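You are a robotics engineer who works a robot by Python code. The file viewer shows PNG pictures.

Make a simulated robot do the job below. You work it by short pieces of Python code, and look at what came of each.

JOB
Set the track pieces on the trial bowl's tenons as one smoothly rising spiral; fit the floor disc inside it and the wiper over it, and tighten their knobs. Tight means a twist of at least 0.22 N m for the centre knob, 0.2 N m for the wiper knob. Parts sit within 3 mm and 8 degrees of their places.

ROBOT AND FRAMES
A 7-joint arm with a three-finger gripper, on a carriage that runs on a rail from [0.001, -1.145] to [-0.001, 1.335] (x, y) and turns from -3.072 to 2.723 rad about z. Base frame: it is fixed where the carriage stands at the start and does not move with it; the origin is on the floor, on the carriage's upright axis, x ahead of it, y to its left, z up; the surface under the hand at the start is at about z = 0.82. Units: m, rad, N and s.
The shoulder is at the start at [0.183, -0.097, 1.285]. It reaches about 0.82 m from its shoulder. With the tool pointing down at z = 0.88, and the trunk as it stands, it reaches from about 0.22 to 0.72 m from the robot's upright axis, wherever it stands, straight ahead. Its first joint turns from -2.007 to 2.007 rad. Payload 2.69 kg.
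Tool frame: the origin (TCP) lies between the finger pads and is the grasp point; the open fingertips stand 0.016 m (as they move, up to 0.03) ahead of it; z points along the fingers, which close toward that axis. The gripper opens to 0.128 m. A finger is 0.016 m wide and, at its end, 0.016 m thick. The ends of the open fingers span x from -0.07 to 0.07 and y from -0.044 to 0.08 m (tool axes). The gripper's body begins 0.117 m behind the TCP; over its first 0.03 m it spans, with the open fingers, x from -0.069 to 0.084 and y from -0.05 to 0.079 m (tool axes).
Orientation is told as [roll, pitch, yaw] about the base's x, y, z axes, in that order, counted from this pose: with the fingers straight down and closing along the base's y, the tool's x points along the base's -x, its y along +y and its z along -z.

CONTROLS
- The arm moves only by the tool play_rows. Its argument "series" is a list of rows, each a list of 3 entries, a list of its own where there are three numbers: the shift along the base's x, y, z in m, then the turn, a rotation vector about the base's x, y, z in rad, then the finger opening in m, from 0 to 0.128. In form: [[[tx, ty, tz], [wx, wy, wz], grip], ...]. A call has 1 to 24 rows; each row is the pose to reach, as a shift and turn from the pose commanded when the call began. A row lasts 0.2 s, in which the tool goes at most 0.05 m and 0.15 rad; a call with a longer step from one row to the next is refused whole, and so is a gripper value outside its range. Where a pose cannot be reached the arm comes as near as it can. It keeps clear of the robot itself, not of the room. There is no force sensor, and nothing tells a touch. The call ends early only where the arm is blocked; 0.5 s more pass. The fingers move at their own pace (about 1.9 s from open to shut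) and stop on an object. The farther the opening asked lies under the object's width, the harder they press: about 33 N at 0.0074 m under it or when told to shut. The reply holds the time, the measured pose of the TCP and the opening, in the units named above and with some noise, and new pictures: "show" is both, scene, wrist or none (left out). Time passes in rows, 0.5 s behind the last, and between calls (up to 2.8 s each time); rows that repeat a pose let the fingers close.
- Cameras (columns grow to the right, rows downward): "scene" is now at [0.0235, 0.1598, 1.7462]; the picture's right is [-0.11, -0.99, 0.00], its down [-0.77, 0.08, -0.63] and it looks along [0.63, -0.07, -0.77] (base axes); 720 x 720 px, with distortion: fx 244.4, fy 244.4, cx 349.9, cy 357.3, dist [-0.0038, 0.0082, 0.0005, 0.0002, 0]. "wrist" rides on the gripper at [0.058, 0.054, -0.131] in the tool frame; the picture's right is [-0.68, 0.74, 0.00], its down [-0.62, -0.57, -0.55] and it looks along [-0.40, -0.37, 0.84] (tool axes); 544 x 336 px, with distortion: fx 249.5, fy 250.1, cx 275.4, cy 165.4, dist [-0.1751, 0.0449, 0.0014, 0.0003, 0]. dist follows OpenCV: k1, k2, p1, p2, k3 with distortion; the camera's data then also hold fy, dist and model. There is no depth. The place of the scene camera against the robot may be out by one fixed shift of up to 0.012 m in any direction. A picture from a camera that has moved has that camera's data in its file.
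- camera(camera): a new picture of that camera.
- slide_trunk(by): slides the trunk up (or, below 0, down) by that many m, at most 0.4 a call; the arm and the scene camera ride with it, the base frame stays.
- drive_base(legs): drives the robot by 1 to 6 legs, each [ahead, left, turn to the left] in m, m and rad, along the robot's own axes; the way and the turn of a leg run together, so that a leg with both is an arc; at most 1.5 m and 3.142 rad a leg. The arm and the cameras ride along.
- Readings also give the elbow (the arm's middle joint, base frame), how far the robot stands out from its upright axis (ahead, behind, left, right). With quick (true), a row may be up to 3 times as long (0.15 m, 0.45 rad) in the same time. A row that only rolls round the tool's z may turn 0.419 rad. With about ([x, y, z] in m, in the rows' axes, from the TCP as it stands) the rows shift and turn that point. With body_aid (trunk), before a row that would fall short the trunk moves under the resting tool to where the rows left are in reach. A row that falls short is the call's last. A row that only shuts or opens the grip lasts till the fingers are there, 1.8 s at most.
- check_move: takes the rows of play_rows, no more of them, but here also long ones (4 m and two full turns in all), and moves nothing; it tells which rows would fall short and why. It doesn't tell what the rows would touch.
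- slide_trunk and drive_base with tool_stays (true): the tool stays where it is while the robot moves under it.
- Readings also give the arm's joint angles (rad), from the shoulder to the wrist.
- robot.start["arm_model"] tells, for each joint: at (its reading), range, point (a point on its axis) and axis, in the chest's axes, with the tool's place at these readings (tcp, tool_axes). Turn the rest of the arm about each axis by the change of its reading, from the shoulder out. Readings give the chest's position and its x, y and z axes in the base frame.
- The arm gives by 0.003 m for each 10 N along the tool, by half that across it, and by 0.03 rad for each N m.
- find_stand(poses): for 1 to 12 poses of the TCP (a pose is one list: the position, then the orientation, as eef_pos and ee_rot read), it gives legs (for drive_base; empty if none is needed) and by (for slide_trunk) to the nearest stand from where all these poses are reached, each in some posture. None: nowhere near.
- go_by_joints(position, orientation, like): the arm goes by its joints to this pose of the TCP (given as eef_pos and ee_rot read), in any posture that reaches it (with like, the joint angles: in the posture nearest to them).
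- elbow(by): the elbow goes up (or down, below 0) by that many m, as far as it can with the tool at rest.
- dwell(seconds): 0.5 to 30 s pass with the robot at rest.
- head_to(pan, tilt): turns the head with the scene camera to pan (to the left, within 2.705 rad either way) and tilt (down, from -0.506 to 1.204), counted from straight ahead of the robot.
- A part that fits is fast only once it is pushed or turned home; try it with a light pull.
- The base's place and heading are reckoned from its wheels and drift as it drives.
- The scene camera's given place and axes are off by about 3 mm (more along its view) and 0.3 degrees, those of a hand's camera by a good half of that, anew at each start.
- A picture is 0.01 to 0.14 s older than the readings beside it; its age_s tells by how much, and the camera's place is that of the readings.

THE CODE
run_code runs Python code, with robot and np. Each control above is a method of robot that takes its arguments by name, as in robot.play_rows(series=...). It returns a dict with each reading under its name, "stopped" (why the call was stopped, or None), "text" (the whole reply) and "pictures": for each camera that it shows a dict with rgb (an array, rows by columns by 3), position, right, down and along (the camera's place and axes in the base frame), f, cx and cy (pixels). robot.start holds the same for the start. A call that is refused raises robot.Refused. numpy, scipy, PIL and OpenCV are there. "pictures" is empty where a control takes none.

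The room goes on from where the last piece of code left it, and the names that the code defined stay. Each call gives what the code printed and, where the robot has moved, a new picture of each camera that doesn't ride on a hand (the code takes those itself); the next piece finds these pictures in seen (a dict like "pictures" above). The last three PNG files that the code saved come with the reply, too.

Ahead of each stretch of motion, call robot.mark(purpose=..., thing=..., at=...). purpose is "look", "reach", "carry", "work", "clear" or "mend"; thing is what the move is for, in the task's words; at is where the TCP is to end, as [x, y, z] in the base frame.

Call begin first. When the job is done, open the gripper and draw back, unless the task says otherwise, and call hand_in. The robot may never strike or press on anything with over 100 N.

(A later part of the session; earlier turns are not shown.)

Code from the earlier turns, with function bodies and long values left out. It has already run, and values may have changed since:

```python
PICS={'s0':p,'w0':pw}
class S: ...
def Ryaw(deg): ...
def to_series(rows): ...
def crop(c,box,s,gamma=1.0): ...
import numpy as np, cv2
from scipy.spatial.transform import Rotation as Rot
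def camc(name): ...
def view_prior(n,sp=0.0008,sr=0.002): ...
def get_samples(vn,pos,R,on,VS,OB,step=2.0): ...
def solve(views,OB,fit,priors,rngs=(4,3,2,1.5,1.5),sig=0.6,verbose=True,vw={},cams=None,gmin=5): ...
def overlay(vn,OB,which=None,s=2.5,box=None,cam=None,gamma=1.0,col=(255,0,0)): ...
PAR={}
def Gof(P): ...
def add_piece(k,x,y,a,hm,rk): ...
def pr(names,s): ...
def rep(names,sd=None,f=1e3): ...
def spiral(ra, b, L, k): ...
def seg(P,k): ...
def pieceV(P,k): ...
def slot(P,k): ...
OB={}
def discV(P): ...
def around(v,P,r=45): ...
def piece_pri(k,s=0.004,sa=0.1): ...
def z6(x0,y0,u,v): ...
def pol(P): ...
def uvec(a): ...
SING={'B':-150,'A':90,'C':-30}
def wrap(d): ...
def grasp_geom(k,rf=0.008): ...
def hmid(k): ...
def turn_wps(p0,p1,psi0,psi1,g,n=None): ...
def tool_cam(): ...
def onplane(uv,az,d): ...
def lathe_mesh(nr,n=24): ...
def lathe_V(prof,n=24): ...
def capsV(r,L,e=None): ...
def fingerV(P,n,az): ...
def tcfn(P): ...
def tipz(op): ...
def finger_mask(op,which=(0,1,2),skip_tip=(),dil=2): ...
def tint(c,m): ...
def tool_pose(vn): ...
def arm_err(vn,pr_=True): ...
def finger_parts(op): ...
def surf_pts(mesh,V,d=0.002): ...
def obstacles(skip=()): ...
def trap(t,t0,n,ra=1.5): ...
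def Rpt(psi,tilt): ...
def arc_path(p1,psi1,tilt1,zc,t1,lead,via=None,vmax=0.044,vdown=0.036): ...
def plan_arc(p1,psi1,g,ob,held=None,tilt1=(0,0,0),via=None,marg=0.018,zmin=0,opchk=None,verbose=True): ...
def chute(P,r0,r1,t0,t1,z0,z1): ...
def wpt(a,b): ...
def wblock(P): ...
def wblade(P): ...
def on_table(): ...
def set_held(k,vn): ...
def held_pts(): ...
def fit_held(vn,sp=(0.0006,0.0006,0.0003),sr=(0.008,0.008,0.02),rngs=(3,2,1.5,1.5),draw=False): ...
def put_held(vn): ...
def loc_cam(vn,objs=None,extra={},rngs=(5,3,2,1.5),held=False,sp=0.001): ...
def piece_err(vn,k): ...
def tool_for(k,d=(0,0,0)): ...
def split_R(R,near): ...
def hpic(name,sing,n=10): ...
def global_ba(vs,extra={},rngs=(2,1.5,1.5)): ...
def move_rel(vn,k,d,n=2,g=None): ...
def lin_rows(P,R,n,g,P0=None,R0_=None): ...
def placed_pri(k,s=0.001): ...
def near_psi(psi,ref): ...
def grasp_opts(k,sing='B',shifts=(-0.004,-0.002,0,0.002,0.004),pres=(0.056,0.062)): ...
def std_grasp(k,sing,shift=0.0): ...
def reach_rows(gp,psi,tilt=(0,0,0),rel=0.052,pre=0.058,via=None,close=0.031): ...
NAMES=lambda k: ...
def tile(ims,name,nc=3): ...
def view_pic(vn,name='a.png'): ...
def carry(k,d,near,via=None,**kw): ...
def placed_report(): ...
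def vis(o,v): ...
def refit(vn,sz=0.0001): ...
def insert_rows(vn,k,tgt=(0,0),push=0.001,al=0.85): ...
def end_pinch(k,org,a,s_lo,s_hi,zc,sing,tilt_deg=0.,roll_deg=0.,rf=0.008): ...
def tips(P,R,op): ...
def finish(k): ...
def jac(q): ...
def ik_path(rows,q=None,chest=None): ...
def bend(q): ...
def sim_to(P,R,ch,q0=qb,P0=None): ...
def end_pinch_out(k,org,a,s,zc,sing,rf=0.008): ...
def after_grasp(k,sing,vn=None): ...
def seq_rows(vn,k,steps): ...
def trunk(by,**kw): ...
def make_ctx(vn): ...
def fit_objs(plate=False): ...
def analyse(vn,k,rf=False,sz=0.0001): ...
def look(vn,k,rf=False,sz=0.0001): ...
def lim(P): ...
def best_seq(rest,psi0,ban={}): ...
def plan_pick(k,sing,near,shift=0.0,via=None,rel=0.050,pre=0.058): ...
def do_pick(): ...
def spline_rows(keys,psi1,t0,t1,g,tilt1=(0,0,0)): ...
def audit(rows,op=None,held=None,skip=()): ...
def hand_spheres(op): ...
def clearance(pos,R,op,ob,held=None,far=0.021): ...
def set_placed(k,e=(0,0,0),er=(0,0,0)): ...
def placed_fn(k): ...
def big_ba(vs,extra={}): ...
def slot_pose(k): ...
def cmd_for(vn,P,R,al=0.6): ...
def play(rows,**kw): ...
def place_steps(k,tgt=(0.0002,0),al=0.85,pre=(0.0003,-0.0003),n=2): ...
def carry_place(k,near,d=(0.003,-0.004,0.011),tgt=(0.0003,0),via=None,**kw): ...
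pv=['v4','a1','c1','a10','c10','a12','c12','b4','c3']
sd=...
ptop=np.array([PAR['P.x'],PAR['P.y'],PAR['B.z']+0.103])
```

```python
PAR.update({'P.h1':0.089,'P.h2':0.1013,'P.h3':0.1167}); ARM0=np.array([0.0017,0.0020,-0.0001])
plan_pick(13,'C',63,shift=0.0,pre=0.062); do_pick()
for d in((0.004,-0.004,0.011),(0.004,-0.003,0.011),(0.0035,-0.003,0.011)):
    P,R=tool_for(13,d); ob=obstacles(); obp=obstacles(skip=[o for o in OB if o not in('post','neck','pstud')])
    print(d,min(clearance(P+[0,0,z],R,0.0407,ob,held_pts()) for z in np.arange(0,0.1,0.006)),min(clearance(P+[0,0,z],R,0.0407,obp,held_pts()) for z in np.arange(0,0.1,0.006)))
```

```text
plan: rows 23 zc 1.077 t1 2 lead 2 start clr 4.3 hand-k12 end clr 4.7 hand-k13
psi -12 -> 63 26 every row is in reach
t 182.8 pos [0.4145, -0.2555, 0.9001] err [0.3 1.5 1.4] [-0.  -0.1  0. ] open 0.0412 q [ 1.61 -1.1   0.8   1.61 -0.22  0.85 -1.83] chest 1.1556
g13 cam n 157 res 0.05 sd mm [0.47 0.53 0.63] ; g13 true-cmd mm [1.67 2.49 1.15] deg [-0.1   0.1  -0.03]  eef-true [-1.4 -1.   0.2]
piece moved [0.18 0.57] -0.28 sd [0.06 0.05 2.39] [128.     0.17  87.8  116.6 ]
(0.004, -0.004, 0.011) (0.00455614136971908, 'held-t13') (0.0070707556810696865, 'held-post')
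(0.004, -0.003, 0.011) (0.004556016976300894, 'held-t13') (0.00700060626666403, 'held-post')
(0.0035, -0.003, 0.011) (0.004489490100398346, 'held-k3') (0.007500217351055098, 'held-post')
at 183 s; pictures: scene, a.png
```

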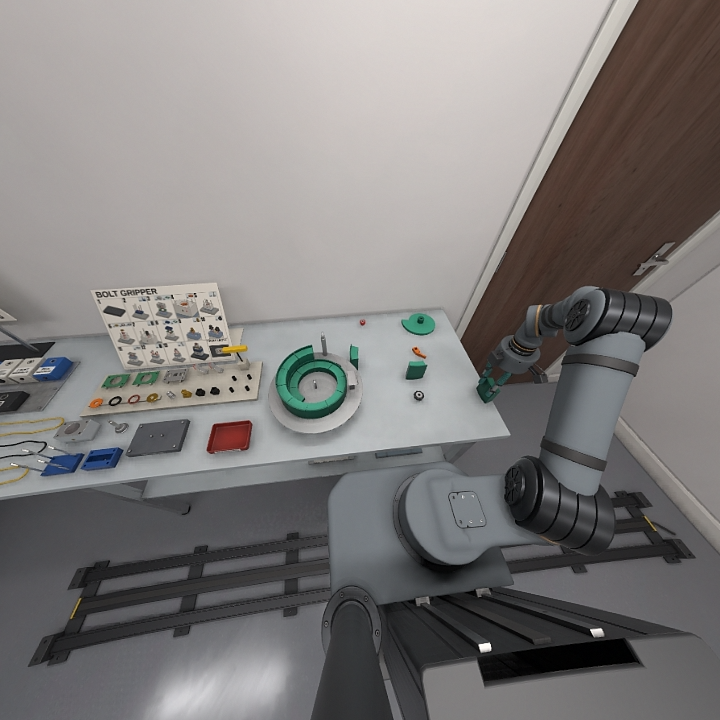

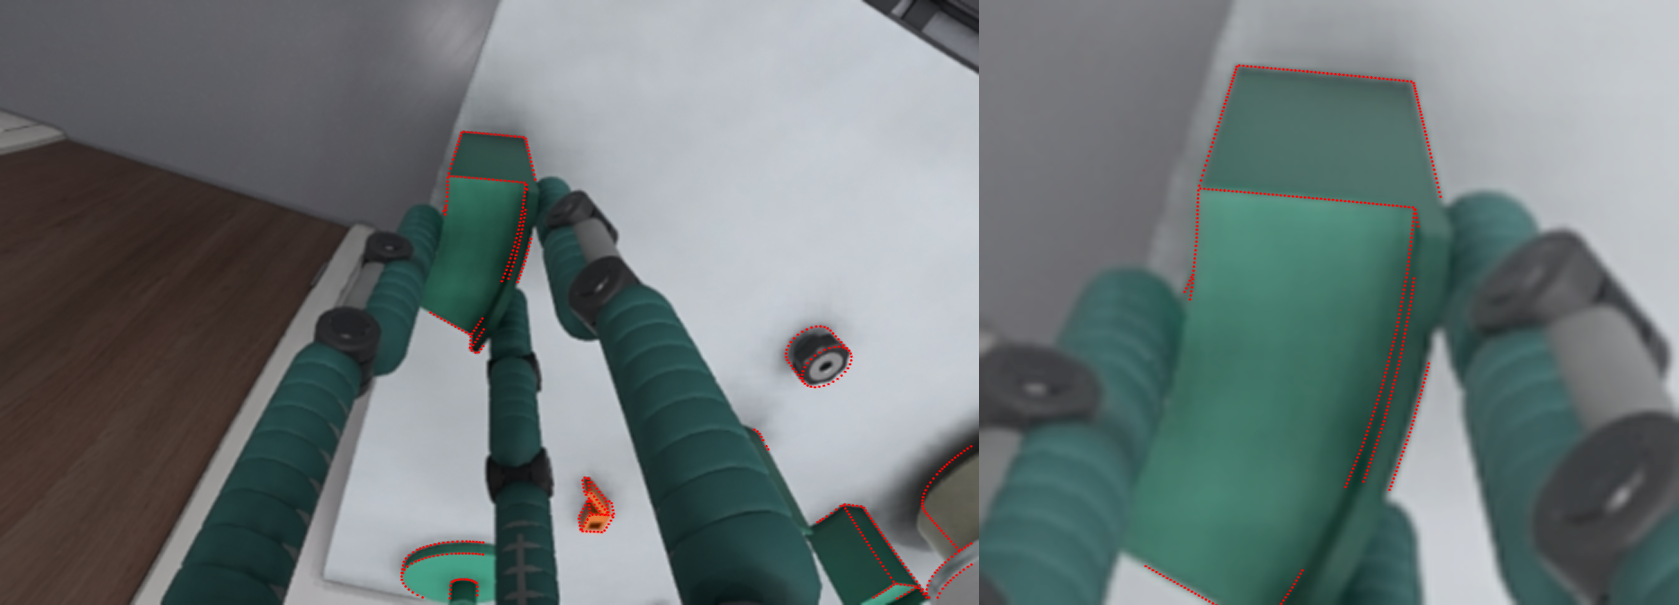

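```python
S.sz=0.0006
def carry(k,d,near,via=None,**kw):
    P,R=tool_for(k,d); psi,tilt=split_R(R,near); Pf,Rf=tool_for(k)
    rows=plan_arc(P-ARM0,psi,S.g,obstacles(),held_pts(),tilt,via=via,opchk=S.last['opening'],zmin=kw.pop('zmin',0)); ok=audit(rows,S.last['opening'],held_pts())
    if not ok: raise RuntimeError('reach')
    robot.mark(purpose='carry',thing=NAMES(k),at=[float(x) for x in Pf])
    play(rows,**kw); S.psi=psi; return look(f'a{k}',k,True,S.sz)
carry_place(13,-42,d=(0.0042,-0.004,0.011),pre=(0.0003,-0.0003),via=(0.525,0.03))
grasp_opts(14,'A',shifts=(-0.002,0,0.002),pres=(0.058,)); print(best_seq([14,15],S.psi,{15:'B'}))
```

```text
plan: rows 23 zc 1.109 t1 0 lead 4 start clr 21.0 hand- end clr 3.2 held-k3
21 21 21 21 21 21 21 21 21 21 21 21 21 21 21 21 18-pstud 12-pstud 9-post 6-k12 6-k3 5-k3 5-t13 | step 0.048 0.113 | 23 every row is in reach
t 188.3 pos [0.5821, 0.2958, 0.989] err [ 0.2  0.9 -0.2] [-0.1 -0.3  0.1] open 0.0412 q [ 0.65 -1.27  0.96  0.88 -0.46  1.55  0.9 ] chest 1.1593
a13 cam n 853 res 0.09 sd mm [0.23 0.2  0.22] ; a13 true-cmd mm [ 1.49  1.71 -0.29] deg [-0.08 -0.24  0.06]  eef-true [-1.3 -0.8  0.1]
in hand: shift mm [-0.08  0.04  0.53] turn deg [0.08 0.06 0.11] sd [0.08 0.16 0.27] [0.25 0.24 0.14] n 88 res 0.09
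piece vs slot (out, ccw, up) mm [ 4.29 -4.25 11.31] deg [ 0.06 -0.2   0.18]
t 189.0 pos [0.5812, 0.2985, 0.9863] err [ 1.7 -1.  -0.8] [-0.1  0.1  0.2] open 0.0412 q [ 0.63 -1.26  0.96  0.87 -0.46  1.56  0.9 ] chest 1.1593
b13 cam n 870 res 0.09 sd mm [0.22 0.19 0.21] ; b13 true-cmd mm [ 2.16  0.46 -1.01] deg [-0.02  0.1   0.24]  eef-true [-0.5 -1.4  0.2]
in hand: shift mm [-0.01  0.03  0.08] turn deg [-0.03 -0.11 -0.04] sd [0.14 0.24 0.39] [0.37 0.37 0.18] n 79 res 0.09
piece vs slot (out, ccw, up) mm [ 1.02 -1.53  8.55] deg [-0.03  0.35  0.17]
piece vs slot (out, ccw, up) mm [ 1.02 -1.53  8.55] deg [-0.03  0.35  0.17]
t 190.5 pos [0.5786, 0.3008, 0.9783] err [-0.2 -0.2  0.9] [-0.1 -0.  -0.1] open 0.0412 q [ 0.65 -1.29  0.98  0.88 -0.45  1.52  0.93] chest 1.1594
c13 cam n 836 res 0.08 sd mm [0.21 0.19 0.21] ; c13 true-cmd mm [1.81 1.08 0.24] deg [-0.04 -0.07 -0.07]  eef-true [-2.  -1.3  0.6]
in hand: shift mm [-0.01 -0.06 -0.1 ] turn deg [-0.03 -0.   -0.  ] sd [0.16 0.38 0.49] [0.44 0.38 0.16] n 58 res 0.05
piece vs slot (out, ccw, up) mm [0.17 0.38 0.09] deg [ 0.03 -0.17 -0.3 ]
placed: 0:(0.3,-0.1,0.2) 1:(0.3,0.5,-0.3) 5:(-0.4,-0.0,-0.0) 2:(0.2,0.4,-0.2) 3:(-0.5,0.5,0.1) 4:(-0.1,-0.1,0.4) 6:(0.3,-0.2,0.0) 7:(-0.1,-0.3,-0.1) 8:(0.2,0.2,-0.4) 9:(0.4,0.5,0.5) 10:(0.5,-0.1,-0.2) 11:(0.0,0.2,0.1) 12:(0.1,-0.2,0.2)
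piece vs slot (out, ccw, up) mm [0.17 0.38 0.09] deg [ 0.03 -0.17 -0.3 ]
A shift -0.002 psi -89 -> 49 pick [(21.0, '')] place [(3.9, 'k13'), (4.6, 'k13')]
A shift 0 psi -90 -> 48 pick [(21.0, '')] place [(5.8, 'k13'), (5.7, 'k13')]
A shift 0.002 psi -91 -> 47 pick [(21.0, '')] place [(7.7, 'k13'), (7.1, 'k13')]
(np.float64(467.51703981702724), [(14, 'A', -90, 48), (15, 'C', 52, -102)])
at 191 s; pictures: scene, a.png
```

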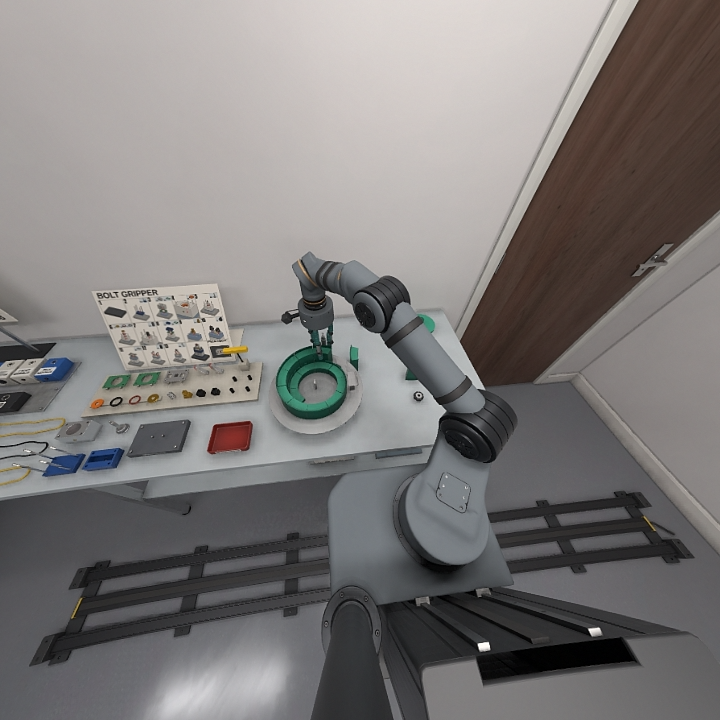

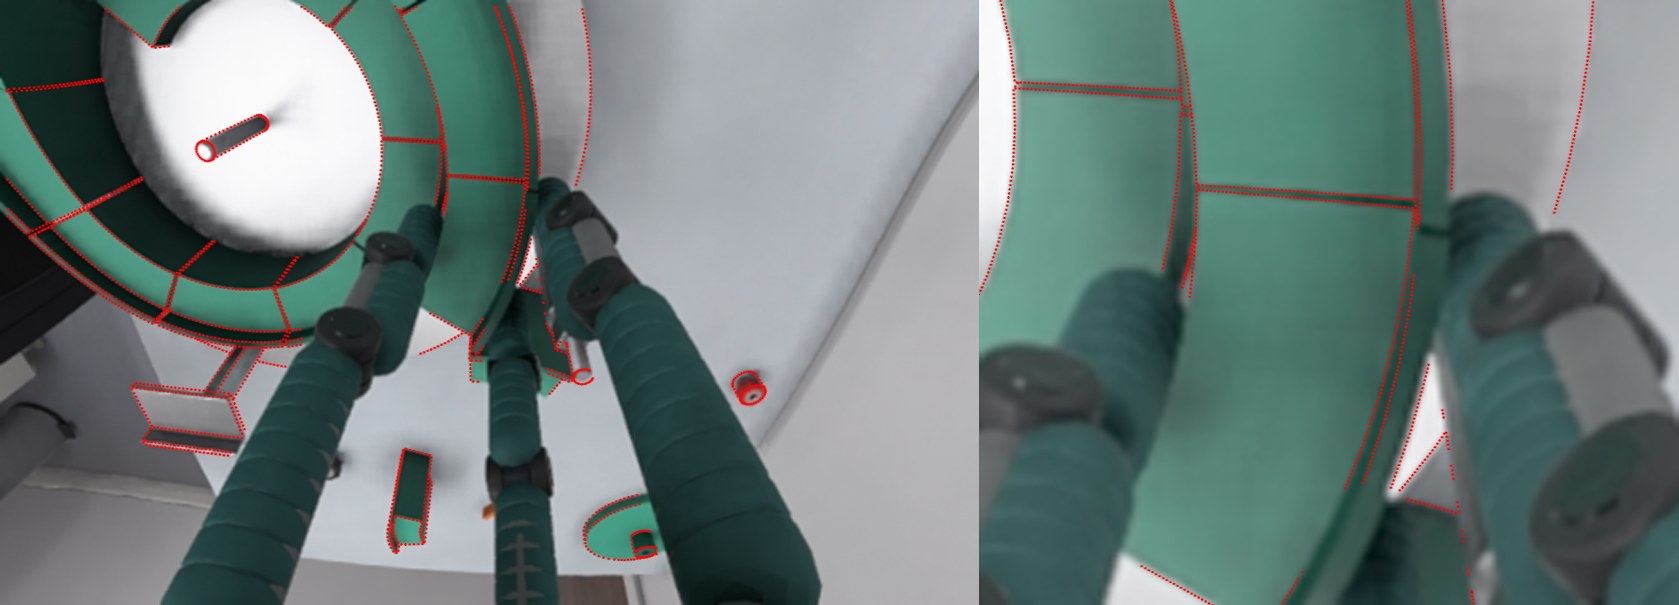

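```python
plan_pick(14,'A',-90,shift=0.001); do_pick(); S.sz=0.0004
carry_place(14,48,d=(0.005,-0.004,0.011),tgt=(0.0003,0.0003),pre=(0.0005,-0.0003))
for s_ in'CA': grasp_opts(15,s_,shifts=(-0.002,0,0.002),pres=(0.058,))
```

```text
plan: rows 15 zc 1.067 t1 2 lead 3 start clr 3.4 hand-k13 end clr 6.4 hand-k14
psi -42 -> -91 18 every row is in reach
t 195.2 pos [0.5173, -0.0352, 0.9034] err [-0.3 -1.1  0.5] [-0.1 -0.2 -0.2] open 0.0417 q [ 1.49 -1.54  0.88  1.39 -0.28  1.02  1.36] chest 1.1473
g14 cam n 0 res 0.0 sd mm [1. 1. 1.] ; g14 true-cmd mm [ 2.3   1.   -1.46] deg [-0.02 -0.25 -0.35]  eef-true [-2.6 -2.1  1.9]
piece moved [1.06 0.44] -1.3 sd [0.05 0.05 3.29] [134.     0.12  87.58 136.6 ]
plan: rows 20 zc 1.036 t1 0 lead 1 start clr 21.0 hand- end clr 4.7 held-t14
21 21 21 21 21 21 21 21 21 21 21 21 21 21 21 21 21 10-k13 6-k3 5-t14 | step 0.042 0.139 | 20 every row is in reach
t 199.7 pos [0.5523, 0.2383, 0.99] err [ 0.8  0.6 -0.8] [ 0.1 -0.2 -0.3] open 0.0417 q [ 0.78 -1.36  0.76  1.21 -0.39  1.38 -0.65] chest 1.1462
a14 cam n 1169 res 0.1 sd mm [0.26 0.19 0.16] ; a14 true-cmd mm [ 1.06  1.69 -1.25] deg [-0.05 -0.18 -0.27]  eef-true [-0.2 -1.1  0.5]
in hand: shift mm [ 0.21  0.12 -0.51] turn deg [-0.01  0.   -0.04] sd [0.09 0.08 0.24] [0.09 0.11 0.16] n 156 res 0.06
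piece vs slot (out, ccw, up) mm [ 5.21 -4.41  9.32] deg [ 0.08 -0.16 -0.31]
t 200.7 pos [0.5511, 0.2455, 0.9894] err [-0.4  1.8 -0.9] [-0.   0.2  0. ] open 0.0417 q [ 0.76 -1.34  0.77  1.2  -0.39  1.4  -0.66] chest 1.1462
b14 cam n 1212 res 0.1 sd mm [0.25 0.19 0.16] ; b14 true-cmd mm [ 1.5   2.13 -1.02] deg [-0.07  0.23 -0.09]  eef-true [-1.9 -0.4  0.2]
in hand: shift mm [ 0.08  0.05 -0.27] turn deg [-0.01  0.09  0.06] sd [0.13 0.08 0.31] [0.09 0.18 0.18] n 132 res 0.05
piece vs slot (out, ccw, up) mm [ 0.32 -0.11  9.1 ] deg [-0.3   0.27  0.18]
piece vs slot (out, ccw, up) mm [ 0.32 -0.11  9.1 ] deg [-0.3   0.27  0.18]
t 201.7 pos [0.5517, 0.2448, 0.9809] err [0.6 0.8 0.8] [-0.1  0.1  0. ] open 0.0417 q [ 0.78 -1.36  0.78  1.21 -0.38  1.35 -0.64] chest 1.1462
c14 cam n 1190 res 0.1 sd mm [0.24 0.17 0.16] ; c14 true-cmd mm [1.51 2.23 0.31] deg [-0.1   0.18  0.09]  eef-true [-0.9 -1.4  0.5]
in hand: shift mm [ 0.02  0.03 -0.11] turn deg [0.01 0.05 0.11] sd [0.17 0.09 0.41] [0.09 0.18 0.21] n 131 res 0.04
piece vs slot (out, ccw, up) mm [0.27 0.37 0.18] deg [ 0.01 -0.05  0.19]
placed: 0:(0.4,-0.1,0.1) 1:(0.2,0.5,-0.3) 5:(-0.4,-0.0,0.0) 2:(0.1,0.4,-0.2) 3:(-0.5,0.5,0.1) 4:(-0.1,-0.2,0.5) 6:(0.3,-0.2,0.0) 7:(-0.1,-0.3,-0.1) 8:(0.2,0.2,-0.4) 9:(0.4,0.5,0.5) 10:(0.4,-0.2,-0.1) 11:(-0.0,0.3,0.1) 12:(0.0,-0.1,0.1) 13:(0.1,0.5,-0.4)
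piece vs slot (out, ccw, up) mm [0.27 0.37 0.18] deg [ 0.01 -0.05  0.19]
C shift -0.002 psi 53 -> -101 pick [(-5.3, 'plate')] place [(3.8, 'k14'), (4.2, 'k14')]
C shift 0 psi 52 -> -102 pick [(-3.9, 'plate')] place [(5.6, 'k14'), (5.4, 'k14')]
C shift 0.002 psi 51 -> -103 pick [(-2.4, 'plate')] place [(4.7, 'chlip'), (4.8, 'chute')]
A shift -0.002 psi 173 -> 19 pick [(-5.3, 'plate')] place [(3.8, 'k14'), (4.2, 'k14')]
A shift 0 psi 172 -> 18 pick [(-3.9, 'plate')] place [(5.6, 'k14'), (5.4, 'k14')]
A shift 0.002 psi 171 -> 17 pick [(-2.4, 'plate')] place [(4.7, 'chlip'), (4.8, 'chute')]
at 202 s; pictures: scene, a.png
```

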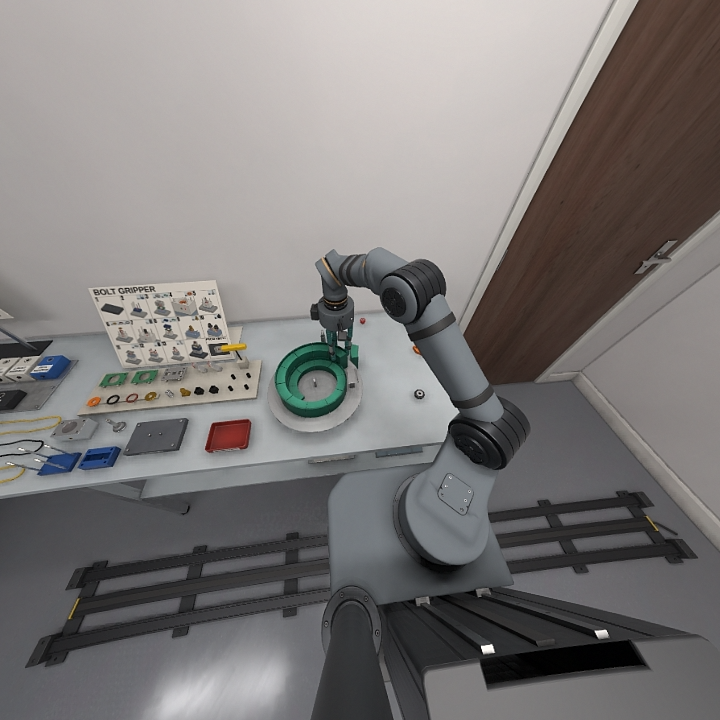

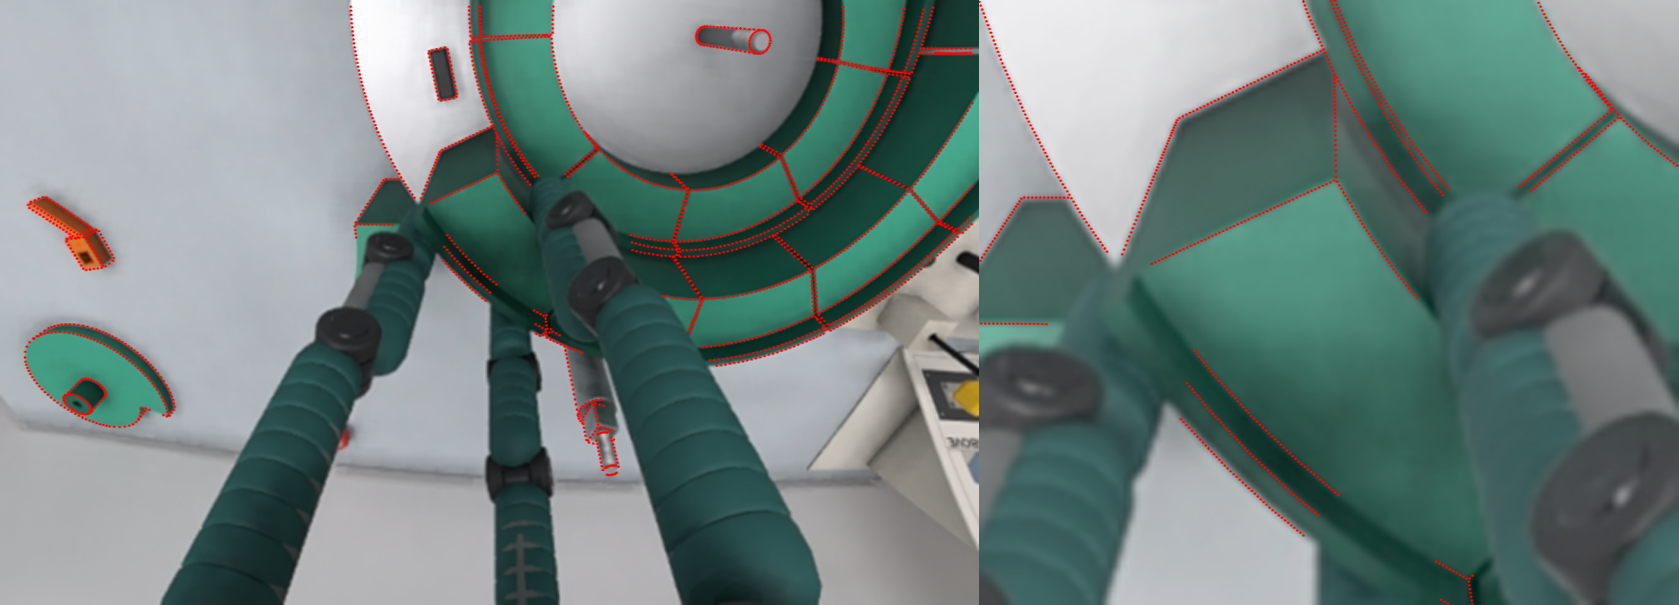

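```python
obk=obstacles(skip=[o for o in OB if o!='k15']); obp=obstacles(skip=('k15',))
sd,_=solve(['b14','c14','a13','c12','a11','b4','c4'],OB,['k15'],piece_pri(15,0.0005,0.005),rngs=(2,1.5)); rep(['k15.x','k15.y','k15.a'],sd)
for sh in(0.002,0.003,0.004):
    gp,psi=std_grasp(15,'C',sh); R=Ryaw(psi)
    print(sh,[(p_,[round(min(clearance(gp+[0,0,z],R,p_,o_) for z in np.arange(0,0.06,0.003))[0]*1e3,1) for o_ in(obk,obp)]) for p_ in(0.0423,0.048,0.050,0.052)])
grasp_opts(15,'C',shifts=(0.003,0.004),pres=(0.05,))
tile([overlay(v,OB,['chute','chlip','k15','held'],s=6,box=around(v,np.array([0.455,0.213,0.977]),55)) for v in('b4','b5','c13')],'a.png')
```

```text
b14 n 34 med res 0.1 | c14 n 34 med res 0.06 | a13 n 34 med res 0.11 | c12 n 60 med res 0.09 | a11 n 57 med res 0.09 | b4 n 87 med res 0.1 | c4 n 91 med res 0.1 | 
k15.x=604.90±0.09  k15.y=188.41±0.06  k15.a=1395.91±2.33
0.002 [(0.0423, [0.2, 5.4]), (0.048, [2.0, 2.6]), (0.05, [2.6, 1.6]), (0.052, [3.3, 0.6])]
0.003 [(0.0423, [0.2, 6.3]), (0.048, [2.0, 3.5]), (0.05, [2.7, 2.5]), (0.052, [3.3, 1.5])]
0.004 [(0.0423, [0.2, 7.2]), (0.048, [2.0, 4.4]), (0.05, [2.7, 3.4]), (0.052, [3.3, 2.4])]
C shift 0.003 psi 51 -> -104 pick [(2.5, 'plate')] place [(3.8, 'chlip'), (4.3, 'chute')]
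C shift 0.004 psi 50 -> -104 pick [(3.4, 'plate')] place [(3.0, 'chlip'), (3.8, 'chute')]
at 202 s; pictures: a.png
```

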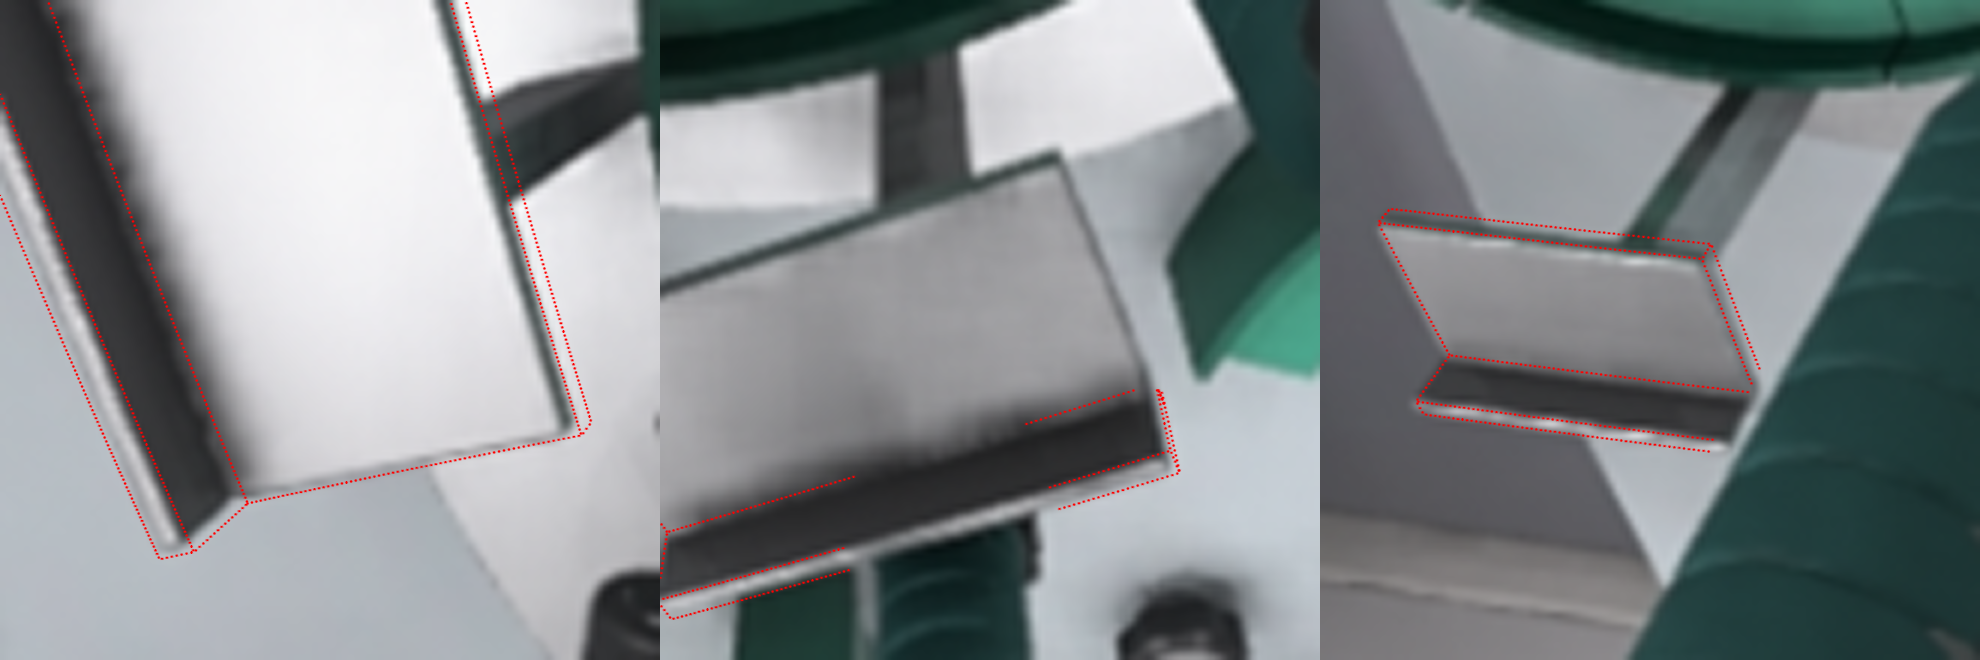

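```python
gp,psi=std_grasp(15,'C',0.0035); psi=near_psi(psi,52)
rows=reach_rows(gp+[0,0,0.039],psi,rel=0.050,pre=0.050,close=None); ok=audit(rows); assert ok
robot.mark(purpose='reach',thing=NAMES(15),at=[float(x) for x in gp])
play(rows); S.psi=psi; hpic('h15','C'); make_ctx('h15'); loc_cam('h15',extra=piece_pri(15,0.0003,0.005)); rep(['k15.x','k15.y','k15.a']); view_pic('h15','b.png')
gp,_=std_grasp(15,'C',0.0035); Pc,Rc=cmd_for('h15',gp,Ryaw(psi),al=0.7)
rows=[(Pc+[0,0,0.036],Rc,0.05)]+lin_rows(Pc,Rc,3,0.05,Pc+[0,0,0.036],Rc)+[(Pc,Rc,0.05),(Pc,Rc,0.031)]
assert np.linalg.norm(Pc[:2]-S.pos[:2])<0.004
play(rows); after_grasp(15,'C')
```

```text
plan: rows 9 zc 1.04 t1 2 lead 3 start clr 2.6 hand-k14 end clr 8.9 hand-k15
3-k14 3-k14 3-k14 21 21 21 21 21 17-k15 10-k15 | step 0.033 0.018 | 10 every row is in reach
t 204.3 pos [0.6085, 0.1922, 0.9455] err [ 0.6  0.3 -0.6] [ 0.1 -0.1 -0.2] open 0.0507 q [ 0.74 -1.17  0.92  1.09 -0.38  1.34 -0.83] chest 1.1467
h15 cam n 923 res 0.12 sd mm [0.09 0.07 0.09] ; h15 true-cmd mm [ 2.11  2.8  -0.81] deg [ 0.12  0.08 -0.13]  eef-true [-1.5 -2.5  0.2]
k15.x=604.87  k15.y=188.39  k15.a=1395.38
t 206.2 pos [0.6073, 0.1928, 0.9076] err [-0.3  1.5 -0. ] [-0.1  0.3 -0. ] open 0.0412 q [ 0.77 -1.2   0.99  1.1  -0.34  1.23 -0.8 ] chest 1.1467
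g15 cam n 811 res 0.11 sd mm [0.05 0.04 0.05] ; g15 true-cmd mm [ 1.59  2.1  -0.73] deg [-0.03  0.23  0.06]  eef-true [-1.9 -0.6  0.7]
piece moved [ 0.1  -0.62] 0.39 sd [0.05 0.05 2.48] [122.     0.1   92.64 113.4 ]
at 206 s; pictures: scene, b.png, a.png
```

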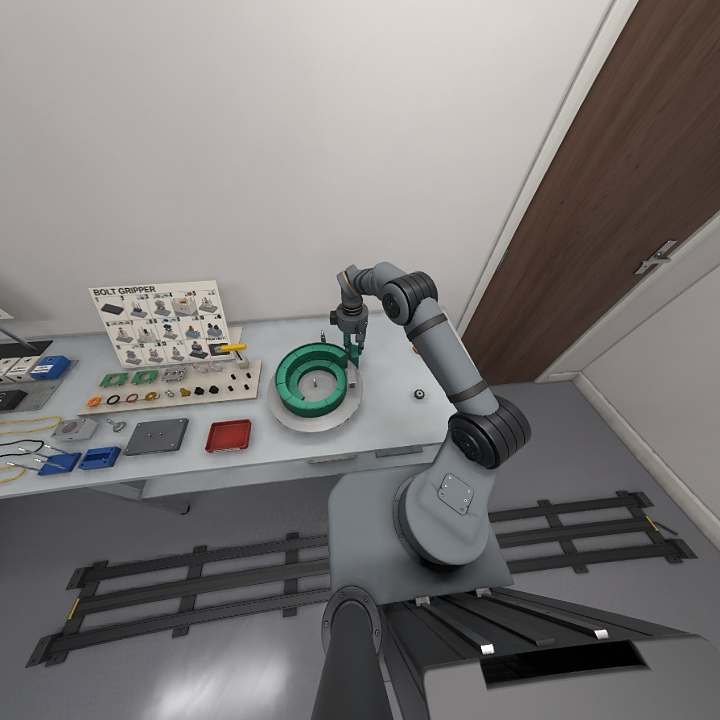

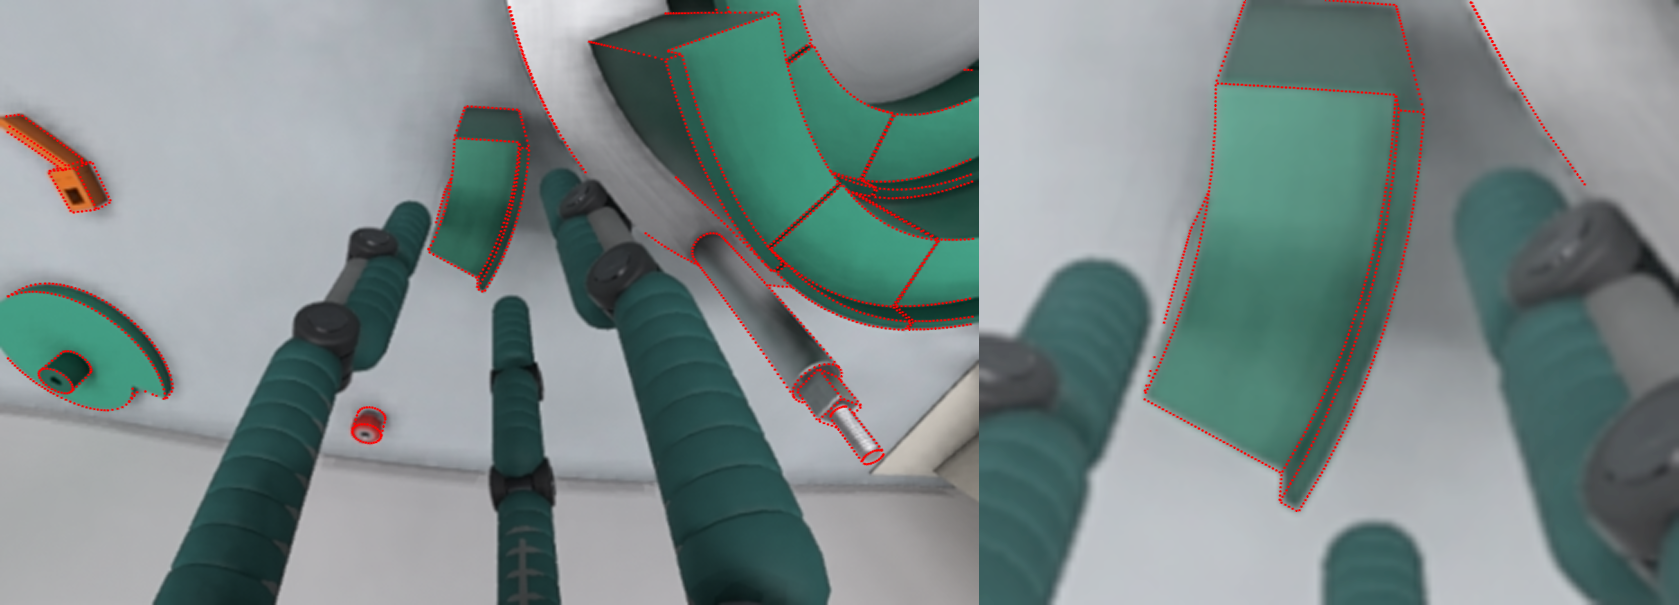

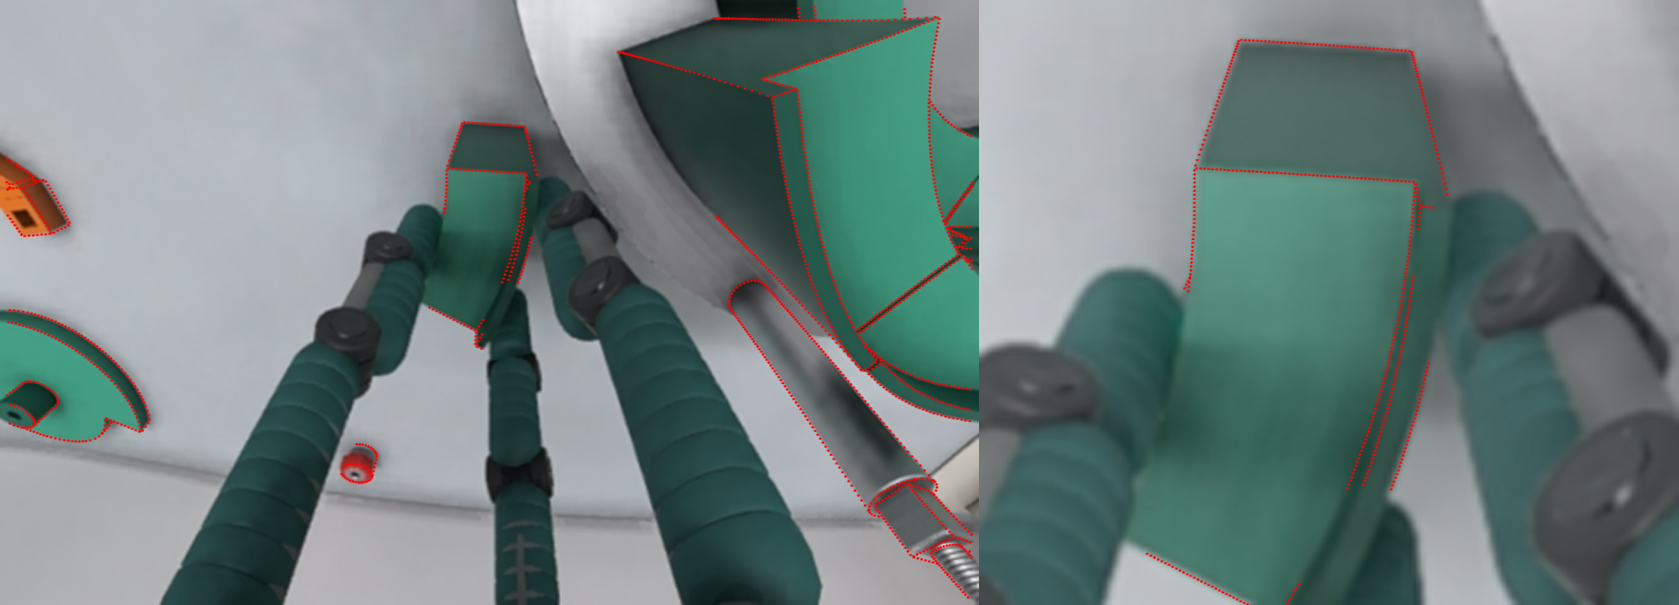

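```python
P,R=tool_for(15,(0.016,0.0,0.0115)); psi,tilt=split_R(R,-104); h_=P-ARM0; u=slot_pose(15)[1][:,0]; print(h_,psi)
r_=spline_rows([(1,S.pos+[0.001,-0.001,0.014]),(3,S.pos+[0.004,-0.012,0.07]),(6,[0.592,0.158,1.004]),(13,[0.545,0.148,1.004]),(19,h_+u*0.032+[0,0,0.004]),(22,h_+u*0.005),(23,h_)],psi,1.0,21.0,S.g,tilt)
ok=audit(r_,S.last['opening'],held_pts()); assert ok
```

```text
[0.4986 0.1938 0.9967] -103.92866177422007
8-plate 12-plate 19-plate 21 21 21 21 21 21 21 21 20 19-plate 18-plate 18-plate 17-plate 17-plate 16-plate 15-plate 14-plate 9-chlip 5-t15 5-t15 | step 0.029 0.142 | 23 every row is in reach
at 206 s; pictures: scene
```

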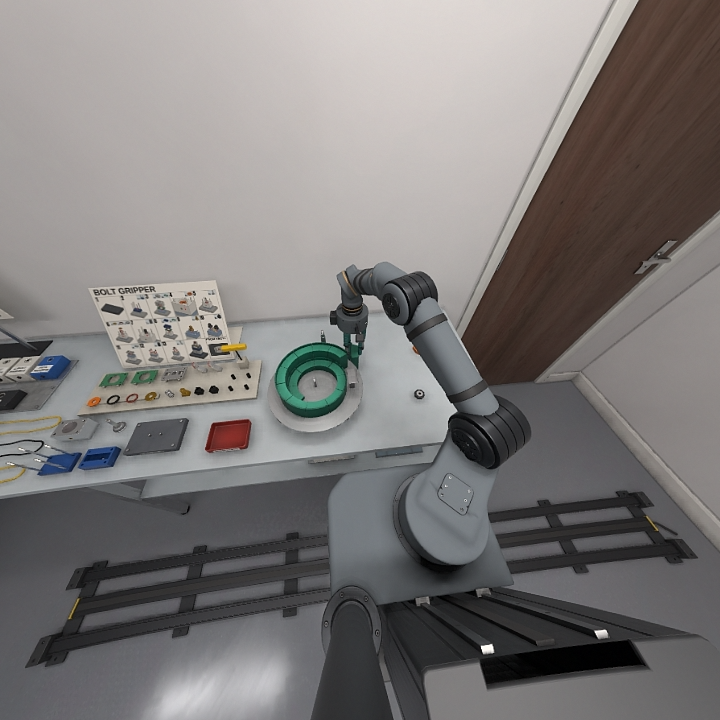

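```python
robot.mark(purpose='carry',thing=NAMES(15),at=[float(x) for x in tool_for(15)[0]])
play(r_); S.psi=psi; e,er=look('a15',15,True,0.0002); placed_report(); view_pic('a15','b.png')
assert abs(e[0]-0.016)<0.004 and abs(e[1])<0.004 and e[2]>0.008
rows=seq_rows('a15',15,[((0.012,0.0002,0.0105),1,0.9),((0.004,0.0002,0.0098),2,0.7),((0.0012,0.0002,0.0095),1,0.6)])
play(rows); e,er=look('b15',15,'check'); view_pic('b15')
```

```text
t 211.1 pos [0.4994, 0.1941, 0.996] err [ 0.8  0.3 -0.7] [0.2 0.1 0.2] open 0.0408 q [ 1.16 -1.72  0.72  1.26 -0.38  1.37  1.97] chest 1.1437
a15 cam n 686 res 0.1 sd mm [0.32 0.34 0.29] ; a15 true-cmd mm [ 2.14  1.17 -1.64] deg [ 0.2  -0.02  0.25]  eef-true [-1.3 -0.9  0.9]
in hand: shift mm [-0.02  0.1   0.09] turn deg [ 0.09  0.07 -0.04] sd [0.06 0.08 0.15] [0.1  0.15 0.16] n 115 res 0.08
piece vs slot (out, ccw, up) mm [16.5   0.48 10.08] deg [0.16 0.26 0.2 ]
placed: 0:(0.3,-0.2,-0.0) 1:(0.2,0.5,-0.3) 5:(-0.5,-0.0,0.1) 2:(0.1,0.4,-0.2) 3:(-0.5,0.5,0.1) 4:(-0.1,-0.2,0.4) 6:(0.3,-0.2,0.0) 7:(0.1,-0.3,-0.1) 8:(0.4,0.2,-0.4) 9:(0.3,0.4,0.5) 10:(0.4,-0.2,-0.1) 11:(-0.0,0.3,0.1) 12:(0.0,-0.1,0.1) 13:(0.1,0.5,-0.4) 14:(0.3,0.3,0.2)
t 212.2 pos [0.495, 0.2096, 0.9948] err [ 0.5  1.  -0.7] [-0.1  0.   0.1] open 0.0408 q [ 1.13 -1.73  0.73  1.25 -0.39  1.38  2.02] chest 1.1437
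b15 cam n 741 res 0.11 sd mm [0.32 0.36 0.27] ; b15 true-cmd mm [ 1.37  2.15 -0.83] deg [-0.08 -0.02 -0.04]  eef-true [-0.8 -1.2  0.1]
in hand: shift mm [0.03 0.03 0.  ] turn deg [-0.04 -0.06  0.05] sd [0.12 0.21 0.36] [0.35 0.37 0.18] n 75 res 0.07
piece vs slot (out, ccw, up) mm [ 0.84 -0.27  9.67] deg [-0.07 -0.27 -0.28]
at 212 s; pictures: scene, b.png, a.png
```

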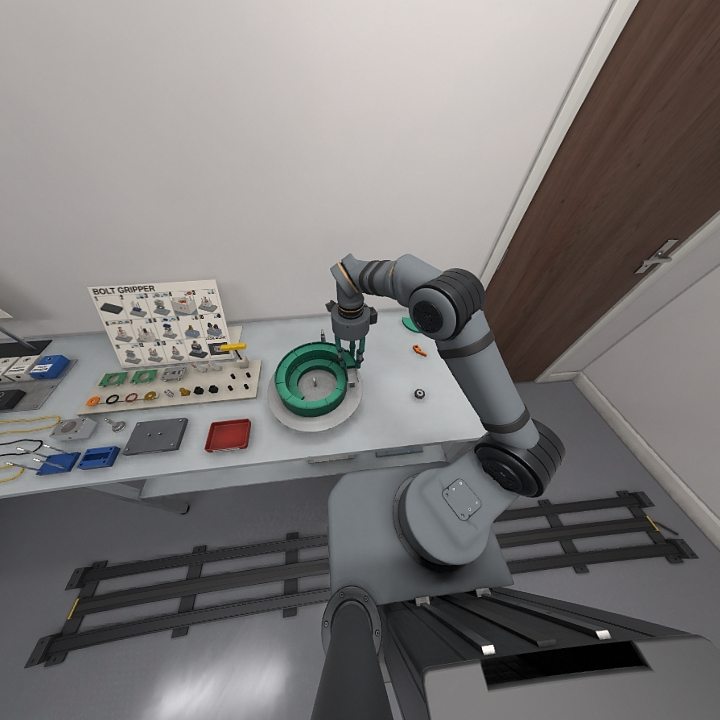

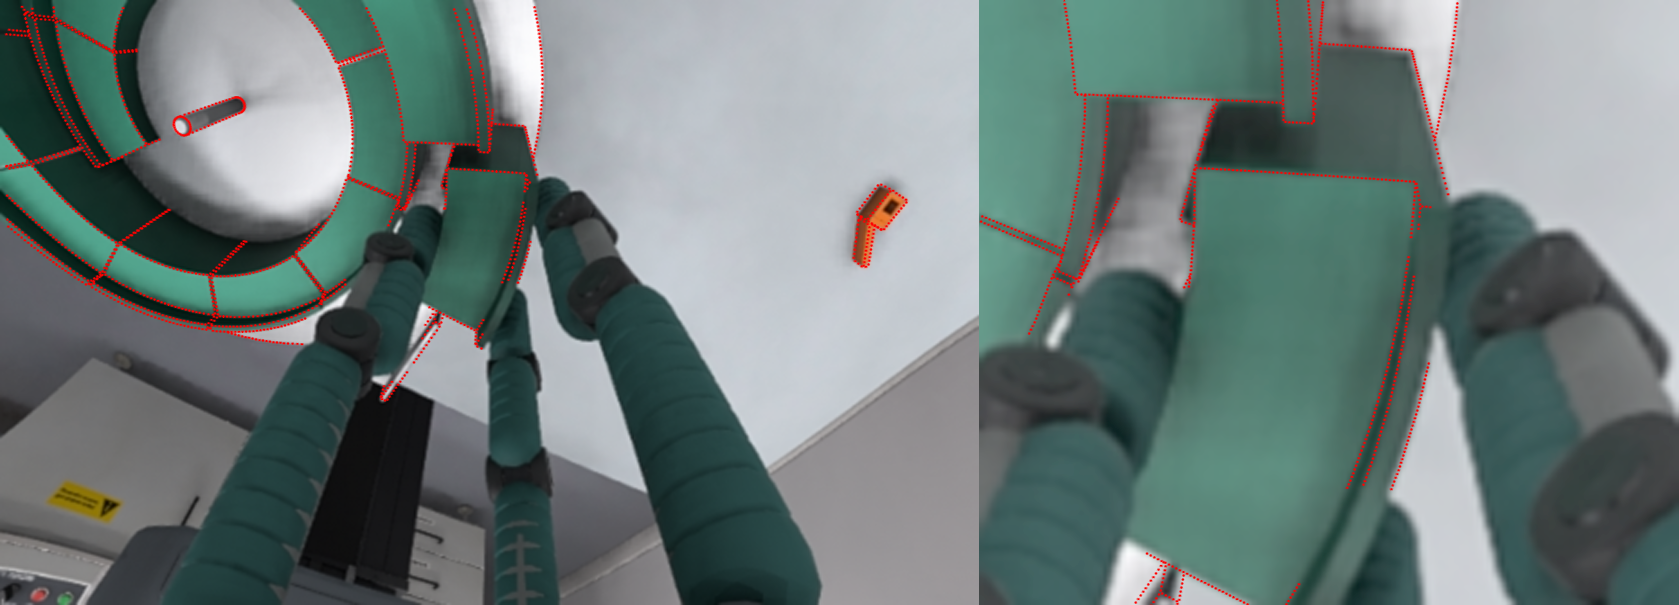

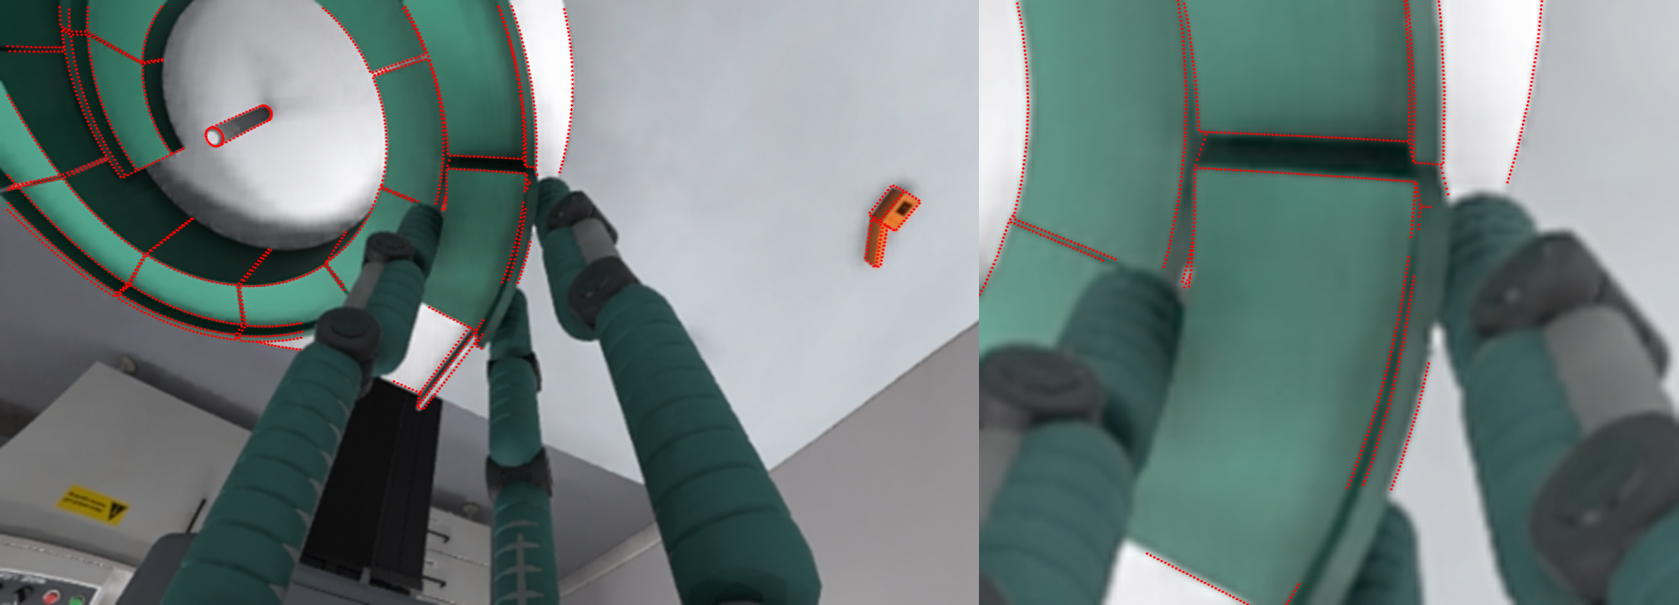

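```python
play(insert_rows('b15',15,(0.0001,0.0001),al=0.85)); e,er=look('c15',15,'check'); placed_report(); view_pic('c15')
assert abs(e[2])<0.001 and np.abs(e[:2]).max()<0.0013
finish(15)
sd,_=solve(['g8','g6','h15','b14','a5'],OB,['disc','hub'],dict(pr(['D.x','D.y','D.r','D.h','D.hr','D.hh'],0.0005),**pr(['D.a'],0.01)),rngs=(2,1.5)); rep(['D.x','D.y','D.a','D.r','D.h','D.hr','D.hh'],sd)
def pair_pinch(c,r,ztip,az,tilt,sing):
    """two fingers pinch a cylinder (centre c, radius r) on its diameter; the third finger is on the far side (azimuth az), hand tilted"""
    rho=(2*r+0.016)/np.sqrt(3); op=2*(rho-0.008); u=uvec(np.radians(az)); t=np.array([-u[1],u[0],0]); tv=-t*np.radians(tilt)
    psi=wrap(az+SING[sing]+180); Rr=Rot.from_rotvec(tv).as_matrix(); back=0.011
    P=np.array([c[0],c[1],ztip+back*np.cos(np.radians(tilt))+0.0035*np.sin(np.radians(tilt))])+Rr@(0.5*rho*u+np.array([0,0,tipz(op)+0.001-back]))
    return P,psi,tv,op,u
dc=np.array([PAR['D.x'],PAR['D.y']]); az=np.degrees(np.arctan2(dc[1]-0.102,dc[0]-0.06))
for tl in(22,24,26,28):
    P,psi,tv,op,u=pair_pinch(dc,PAR['D.hr'],PAR['zt']+0.012+0.005,az,tl,'A'); R=Rpt(psi,tv); W=P-0.28*R[:,2]
    print(tl,P,round(psi),round(op,4),'wrist',W.round(3),round(np.hypot(np.hypot(W[0]-0.06,W[1]-0.102)-0.157,W[2]-S.last['chest position'][2]),3),robot.check_move(series=to_series([(S.pos+[0,0,0.06],S.R,0.05),(P+[-0.05,0,0.1],R,0.05),(P,R,0.05)]))['text'])
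```

```text
piece vs slot (out, ccw, up) mm [ 0.84 -0.27  9.67] deg [-0.07 -0.27 -0.28]
t 213.3 pos [0.4954, 0.2106, 0.986] err [0.8 1.6 1.3] [-0.  -0.   0.1] open 0.0408 q [ 1.14 -1.74  0.74  1.26 -0.38  1.35  2.02] chest 1.1438
c15 cam n 708 res 0.12 sd mm [0.36 0.38 0.26] ; c15 true-cmd mm [1.17 1.84 0.47] deg [ 0.06 -0.04 -0.08]  eef-true [-0.4 -0.3  0.8]
in hand: shift mm [ 0.05  0.01 -0.12] turn deg [-0.02 -0.16 -0.07] sd [0.15 0.37 0.48] [0.44 0.39 0.22] n 51 res 0.15
piece vs slot (out, ccw, up) mm [ 0.13 -0.12  0.21] deg [ 0.06  0.12 -0.05]
placed: 0:(0.4,-0.2,-0.0) 1:(0.3,0.5,-0.3) 5:(-0.5,-0.0,0.0) 2:(0.1,0.4,-0.2) 3:(-0.5,0.4,0.1) 4:(-0.1,-0.2,0.4) 6:(0.4,-0.2,0.1) 7:(0.1,-0.3,0.0) 8:(0.5,0.3,-0.5) 9:(0.3,0.5,0.4) 10:(0.4,-0.2,-0.1) 11:(-0.0,0.3,0.1) 12:(0.0,-0.1,0.1) 13:(0.1,0.5,-0.4) 14:(0.3,0.3,-0.1)
piece vs slot (out, ccw, up) mm [ 0.13 -0.12  0.21] deg [ 0.06  0.12 -0.05]
g8 n 317 med res 0.09 | g6 n 145 med res 0.09 | h15 n 237 med res 0.08 | b14 n 214 med res 0.08 | a5 n 198 med res 0.07 | 
D.x=807.71±0.08  D.y=-141.30±0.06  D.a=1225.92±3.75  D.r=52.01±0.06  D.h=11.91±0.08  D.hr=13.94±0.07  D.hh=33.68±0.12
22 [ 0.8119 -0.1427  0.8707] -108 0.0347 wrist [ 0.712 -0.11   1.13 ] 0.529 would fall short: row 3 (row 3: the arm is stretched; short by 0.01 m and 0.0 rad; no clear posture reaches the last pose from here; it does with the tool turned by [0.105, -0.227, 0.07] rad about the base axes; with body_aid the robot looks for a place from which the rows are in reach)
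24 [ 0.8112 -0.1424  0.8708] -108 0.0347 wrist [ 0.703 -0.107  1.127] 0.519 every row is in reach
26 [ 0.8104 -0.1422  0.8709] -108 0.0347 wrist [ 0.694 -0.104  1.123] 0.51 every row is in reach
28 [ 0.8097 -0.1419  0.8709] -108 0.0347 wrist [ 0.685 -0.101  1.118] 0.501 every row is in reach
at 213 s; pictures: scene, a.png
```

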